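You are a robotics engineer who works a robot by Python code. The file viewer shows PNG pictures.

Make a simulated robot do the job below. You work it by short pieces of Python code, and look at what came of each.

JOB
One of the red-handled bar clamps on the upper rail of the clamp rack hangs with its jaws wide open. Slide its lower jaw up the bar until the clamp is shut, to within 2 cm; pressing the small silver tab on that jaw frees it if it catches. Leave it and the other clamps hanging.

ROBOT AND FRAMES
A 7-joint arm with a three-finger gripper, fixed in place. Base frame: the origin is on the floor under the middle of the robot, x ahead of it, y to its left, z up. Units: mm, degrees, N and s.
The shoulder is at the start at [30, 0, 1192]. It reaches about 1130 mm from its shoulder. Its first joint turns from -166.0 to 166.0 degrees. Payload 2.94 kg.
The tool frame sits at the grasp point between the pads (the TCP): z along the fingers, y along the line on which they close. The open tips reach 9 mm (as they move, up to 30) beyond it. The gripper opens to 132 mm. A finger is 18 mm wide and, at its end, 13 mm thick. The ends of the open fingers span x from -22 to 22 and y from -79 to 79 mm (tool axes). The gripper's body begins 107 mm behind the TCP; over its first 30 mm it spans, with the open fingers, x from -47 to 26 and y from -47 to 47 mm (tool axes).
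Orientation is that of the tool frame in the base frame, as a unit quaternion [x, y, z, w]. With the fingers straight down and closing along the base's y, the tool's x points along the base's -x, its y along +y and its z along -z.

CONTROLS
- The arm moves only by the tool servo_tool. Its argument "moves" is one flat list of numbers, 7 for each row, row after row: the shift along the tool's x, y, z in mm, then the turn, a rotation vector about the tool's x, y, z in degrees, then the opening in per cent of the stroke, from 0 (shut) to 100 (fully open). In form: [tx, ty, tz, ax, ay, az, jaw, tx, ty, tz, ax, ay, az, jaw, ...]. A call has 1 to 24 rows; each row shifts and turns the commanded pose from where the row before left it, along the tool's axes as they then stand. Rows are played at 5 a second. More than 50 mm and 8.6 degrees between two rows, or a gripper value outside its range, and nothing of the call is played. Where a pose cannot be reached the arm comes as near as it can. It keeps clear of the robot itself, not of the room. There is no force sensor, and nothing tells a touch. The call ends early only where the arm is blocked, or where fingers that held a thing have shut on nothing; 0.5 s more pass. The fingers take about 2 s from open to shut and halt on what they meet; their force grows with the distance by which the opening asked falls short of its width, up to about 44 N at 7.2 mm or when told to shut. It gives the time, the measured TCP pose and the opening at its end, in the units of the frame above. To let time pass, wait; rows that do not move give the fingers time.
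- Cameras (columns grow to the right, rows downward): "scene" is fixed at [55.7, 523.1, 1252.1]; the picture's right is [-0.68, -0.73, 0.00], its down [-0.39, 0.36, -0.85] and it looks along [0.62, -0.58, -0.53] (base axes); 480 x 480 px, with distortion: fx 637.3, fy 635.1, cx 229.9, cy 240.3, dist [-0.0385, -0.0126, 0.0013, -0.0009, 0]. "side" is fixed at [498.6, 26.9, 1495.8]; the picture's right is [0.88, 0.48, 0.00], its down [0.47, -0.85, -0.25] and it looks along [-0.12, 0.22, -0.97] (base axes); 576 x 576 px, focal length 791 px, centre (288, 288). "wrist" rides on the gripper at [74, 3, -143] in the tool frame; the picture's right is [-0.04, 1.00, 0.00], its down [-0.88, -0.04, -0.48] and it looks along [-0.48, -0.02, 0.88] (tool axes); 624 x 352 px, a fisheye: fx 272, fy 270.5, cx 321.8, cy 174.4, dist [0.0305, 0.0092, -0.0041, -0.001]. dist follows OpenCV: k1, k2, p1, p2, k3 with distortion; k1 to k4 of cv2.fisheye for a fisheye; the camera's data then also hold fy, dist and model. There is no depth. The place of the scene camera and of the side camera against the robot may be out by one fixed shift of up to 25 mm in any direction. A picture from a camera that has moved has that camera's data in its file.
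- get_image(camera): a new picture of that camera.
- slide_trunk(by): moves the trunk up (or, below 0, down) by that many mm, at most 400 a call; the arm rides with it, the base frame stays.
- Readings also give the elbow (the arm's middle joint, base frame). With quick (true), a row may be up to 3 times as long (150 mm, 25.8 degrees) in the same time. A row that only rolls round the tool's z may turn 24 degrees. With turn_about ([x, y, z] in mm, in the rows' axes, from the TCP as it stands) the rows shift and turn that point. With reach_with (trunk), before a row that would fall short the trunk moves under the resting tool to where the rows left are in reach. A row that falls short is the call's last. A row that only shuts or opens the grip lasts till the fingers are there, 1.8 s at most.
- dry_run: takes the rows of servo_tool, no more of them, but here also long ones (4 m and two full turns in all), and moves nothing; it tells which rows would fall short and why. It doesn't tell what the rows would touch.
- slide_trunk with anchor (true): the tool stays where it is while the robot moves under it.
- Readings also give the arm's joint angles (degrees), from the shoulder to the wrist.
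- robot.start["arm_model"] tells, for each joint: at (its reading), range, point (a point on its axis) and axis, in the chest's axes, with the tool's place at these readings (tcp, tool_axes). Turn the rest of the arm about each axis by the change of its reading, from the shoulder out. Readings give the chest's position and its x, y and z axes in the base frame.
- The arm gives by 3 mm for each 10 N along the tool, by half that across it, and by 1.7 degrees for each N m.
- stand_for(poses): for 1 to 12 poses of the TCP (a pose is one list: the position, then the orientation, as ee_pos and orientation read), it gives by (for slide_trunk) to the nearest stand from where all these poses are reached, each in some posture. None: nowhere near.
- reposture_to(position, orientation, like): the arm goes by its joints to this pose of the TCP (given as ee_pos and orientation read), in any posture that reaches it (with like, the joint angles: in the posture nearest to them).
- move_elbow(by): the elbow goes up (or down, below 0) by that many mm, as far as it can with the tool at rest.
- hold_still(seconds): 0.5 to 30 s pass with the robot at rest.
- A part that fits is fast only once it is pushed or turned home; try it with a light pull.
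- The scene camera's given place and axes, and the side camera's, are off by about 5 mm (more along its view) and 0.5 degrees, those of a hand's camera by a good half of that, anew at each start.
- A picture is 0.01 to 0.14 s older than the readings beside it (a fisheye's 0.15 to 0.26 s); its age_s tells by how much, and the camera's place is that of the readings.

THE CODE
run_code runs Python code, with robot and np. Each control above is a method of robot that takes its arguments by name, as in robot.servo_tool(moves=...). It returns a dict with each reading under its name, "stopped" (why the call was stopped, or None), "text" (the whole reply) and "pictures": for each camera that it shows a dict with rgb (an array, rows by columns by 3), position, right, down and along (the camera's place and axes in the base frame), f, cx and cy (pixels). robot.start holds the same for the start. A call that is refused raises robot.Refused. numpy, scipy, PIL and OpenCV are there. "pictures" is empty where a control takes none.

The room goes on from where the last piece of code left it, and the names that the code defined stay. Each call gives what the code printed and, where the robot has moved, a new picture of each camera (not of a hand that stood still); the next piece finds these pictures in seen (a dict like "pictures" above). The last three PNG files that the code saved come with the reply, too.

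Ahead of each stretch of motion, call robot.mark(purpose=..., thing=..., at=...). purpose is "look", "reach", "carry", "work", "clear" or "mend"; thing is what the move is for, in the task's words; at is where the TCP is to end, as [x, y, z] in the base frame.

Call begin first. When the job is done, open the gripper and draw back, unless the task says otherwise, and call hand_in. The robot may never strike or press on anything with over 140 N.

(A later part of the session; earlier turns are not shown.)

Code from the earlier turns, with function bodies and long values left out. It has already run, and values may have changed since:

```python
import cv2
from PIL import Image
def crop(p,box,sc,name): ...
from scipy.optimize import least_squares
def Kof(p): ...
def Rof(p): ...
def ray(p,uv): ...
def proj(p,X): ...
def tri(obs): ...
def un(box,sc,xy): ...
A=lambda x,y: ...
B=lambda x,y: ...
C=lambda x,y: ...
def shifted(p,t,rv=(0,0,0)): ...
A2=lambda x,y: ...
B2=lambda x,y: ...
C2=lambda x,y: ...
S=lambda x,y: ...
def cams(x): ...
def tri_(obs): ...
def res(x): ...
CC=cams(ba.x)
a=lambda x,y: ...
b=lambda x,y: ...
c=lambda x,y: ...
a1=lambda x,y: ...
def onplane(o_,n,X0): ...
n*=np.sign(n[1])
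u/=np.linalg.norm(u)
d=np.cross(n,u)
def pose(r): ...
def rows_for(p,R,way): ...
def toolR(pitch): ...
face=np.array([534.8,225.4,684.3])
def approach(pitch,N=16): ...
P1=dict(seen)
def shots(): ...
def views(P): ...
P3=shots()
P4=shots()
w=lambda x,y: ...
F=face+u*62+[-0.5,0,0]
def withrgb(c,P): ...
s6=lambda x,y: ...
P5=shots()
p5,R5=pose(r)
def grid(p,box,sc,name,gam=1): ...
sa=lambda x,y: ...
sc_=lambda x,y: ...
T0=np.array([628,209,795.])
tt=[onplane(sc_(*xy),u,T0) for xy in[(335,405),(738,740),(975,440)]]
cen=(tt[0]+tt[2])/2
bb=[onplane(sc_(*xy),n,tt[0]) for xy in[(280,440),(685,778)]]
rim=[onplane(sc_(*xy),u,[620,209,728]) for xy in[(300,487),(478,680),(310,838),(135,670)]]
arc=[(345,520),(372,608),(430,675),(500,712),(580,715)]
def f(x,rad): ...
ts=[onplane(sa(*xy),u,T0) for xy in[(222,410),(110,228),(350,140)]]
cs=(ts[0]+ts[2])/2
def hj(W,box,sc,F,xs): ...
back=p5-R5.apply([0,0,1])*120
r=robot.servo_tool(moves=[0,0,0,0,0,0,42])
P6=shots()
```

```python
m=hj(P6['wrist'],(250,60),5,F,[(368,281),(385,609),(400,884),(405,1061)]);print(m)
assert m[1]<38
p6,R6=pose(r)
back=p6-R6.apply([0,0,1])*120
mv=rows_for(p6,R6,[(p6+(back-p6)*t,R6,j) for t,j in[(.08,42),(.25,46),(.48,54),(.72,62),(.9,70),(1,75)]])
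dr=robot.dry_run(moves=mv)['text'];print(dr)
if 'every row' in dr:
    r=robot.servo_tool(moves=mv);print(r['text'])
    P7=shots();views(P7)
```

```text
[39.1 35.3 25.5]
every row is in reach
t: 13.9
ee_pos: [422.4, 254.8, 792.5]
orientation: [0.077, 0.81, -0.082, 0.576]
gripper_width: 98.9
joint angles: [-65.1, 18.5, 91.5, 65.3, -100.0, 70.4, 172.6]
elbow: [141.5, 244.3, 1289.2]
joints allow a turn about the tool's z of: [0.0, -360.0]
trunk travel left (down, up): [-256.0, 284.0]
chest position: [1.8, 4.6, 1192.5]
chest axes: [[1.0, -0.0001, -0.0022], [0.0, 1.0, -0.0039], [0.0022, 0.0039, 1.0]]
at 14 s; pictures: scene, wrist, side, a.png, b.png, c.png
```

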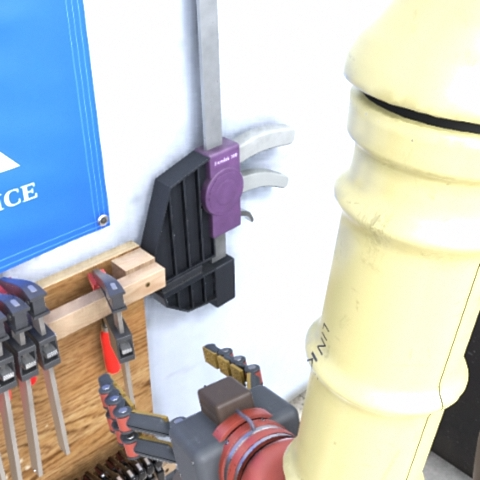

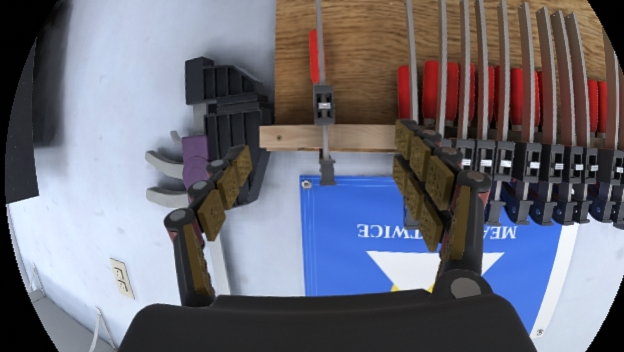

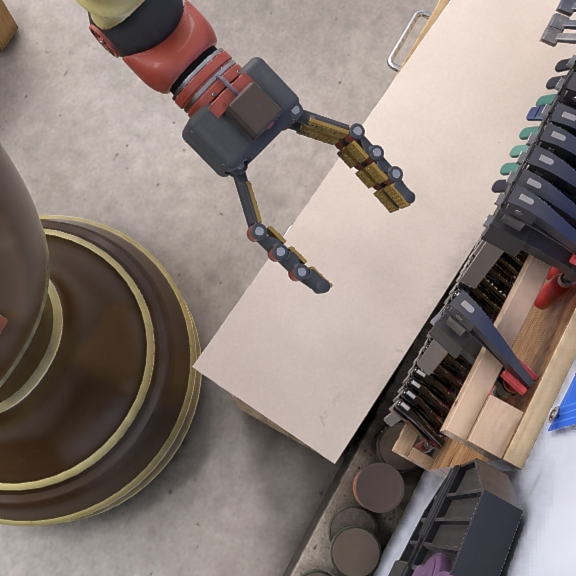

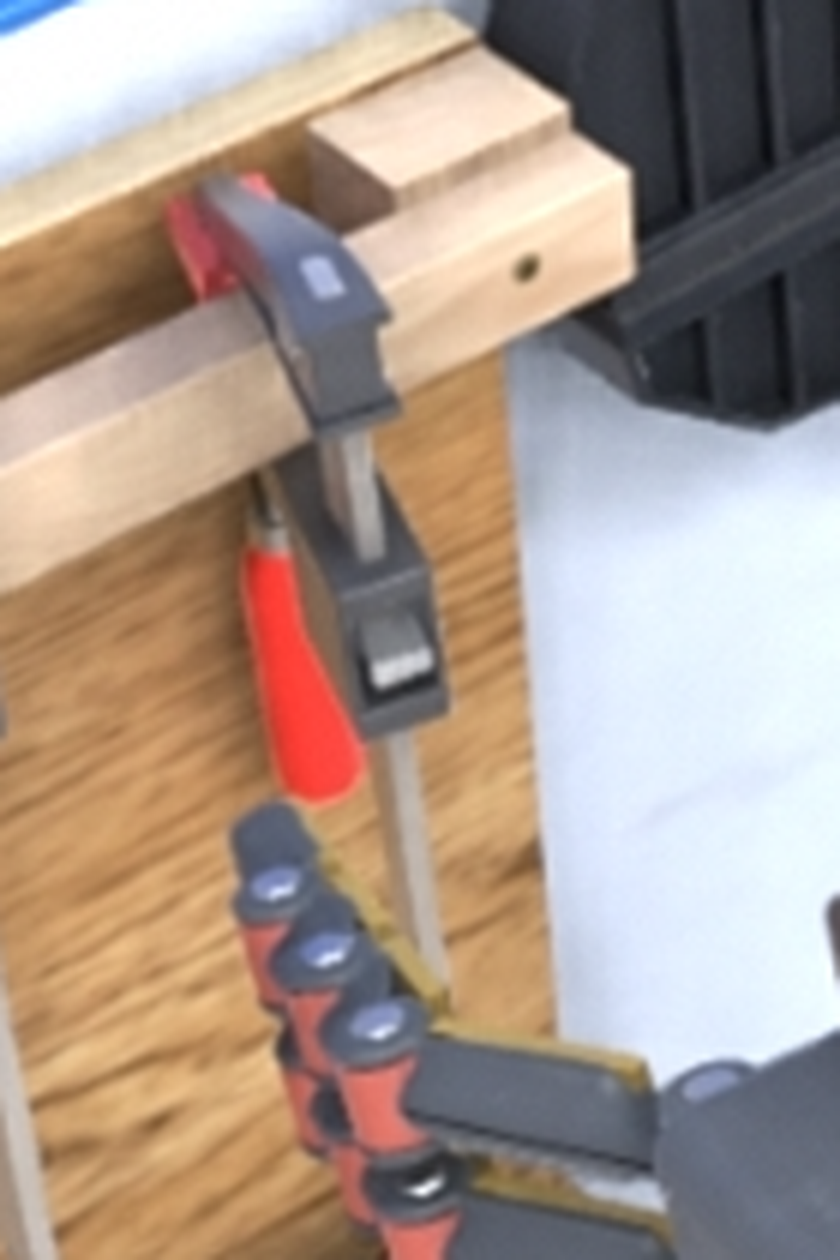

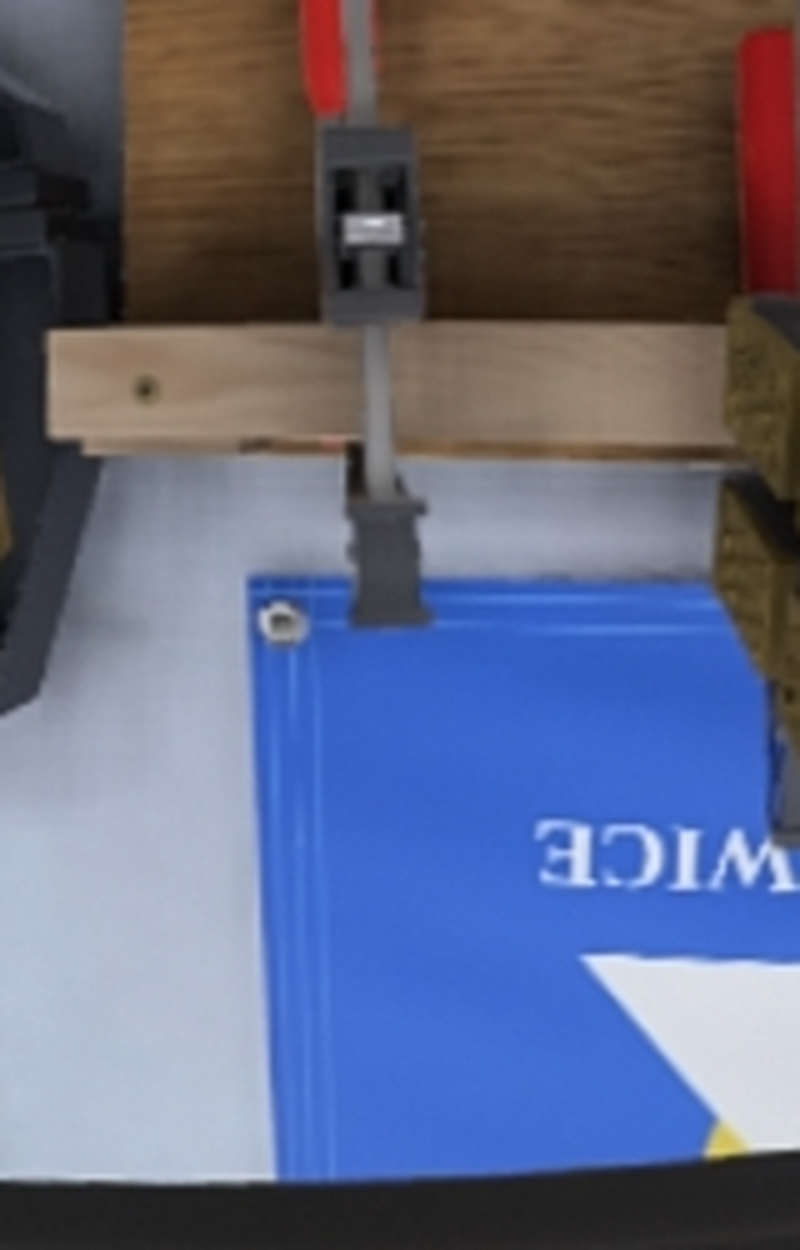

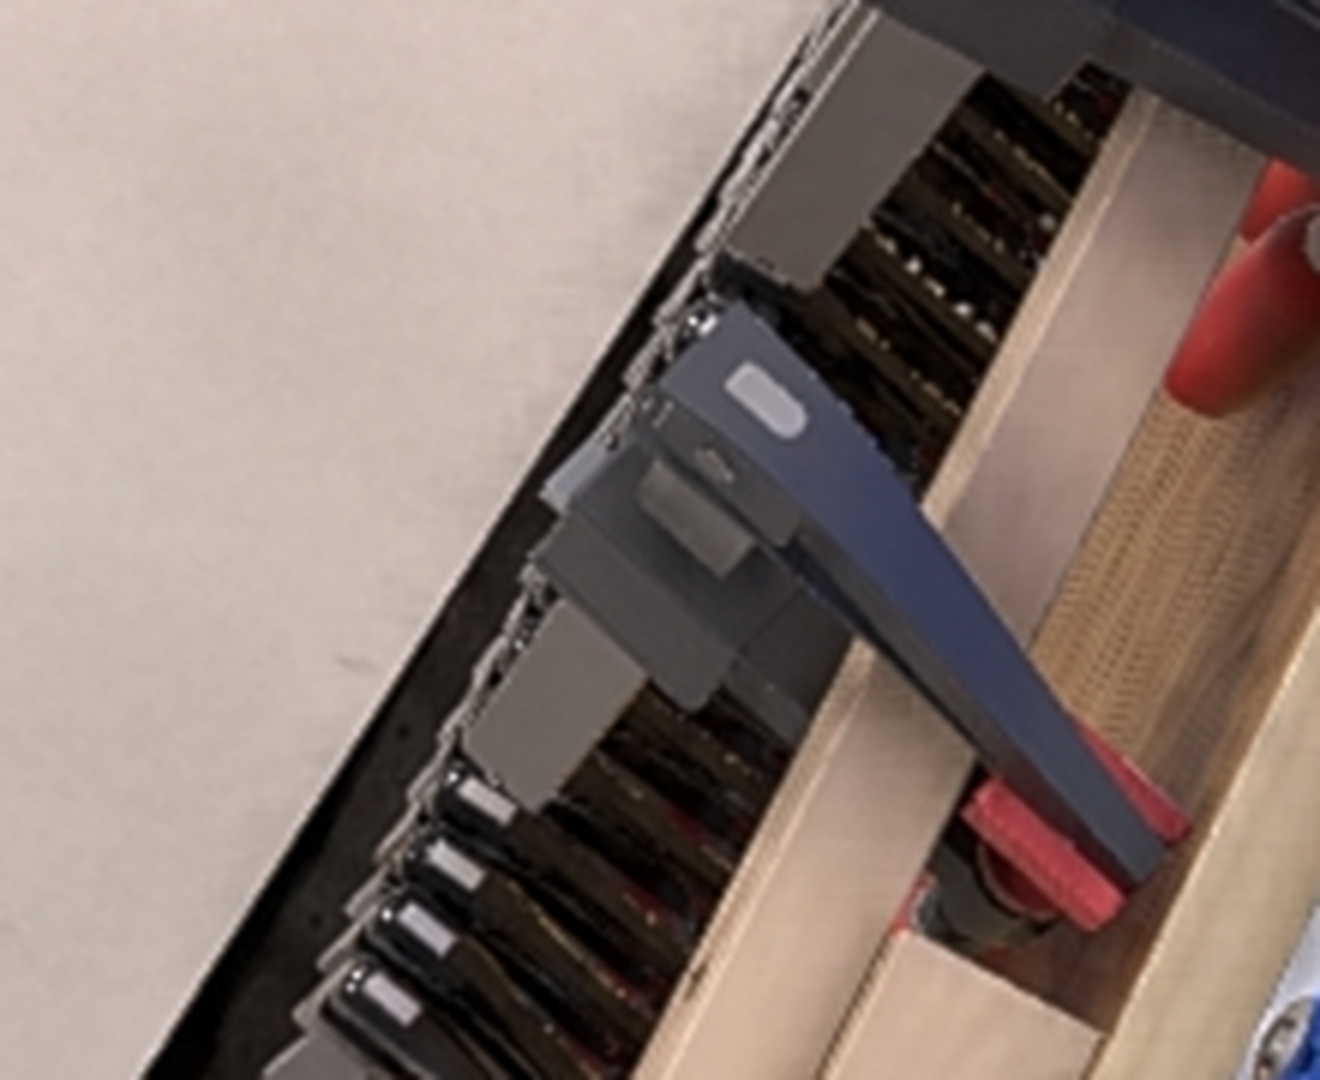

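Request:
hand_in()

```text
Handed in.
```

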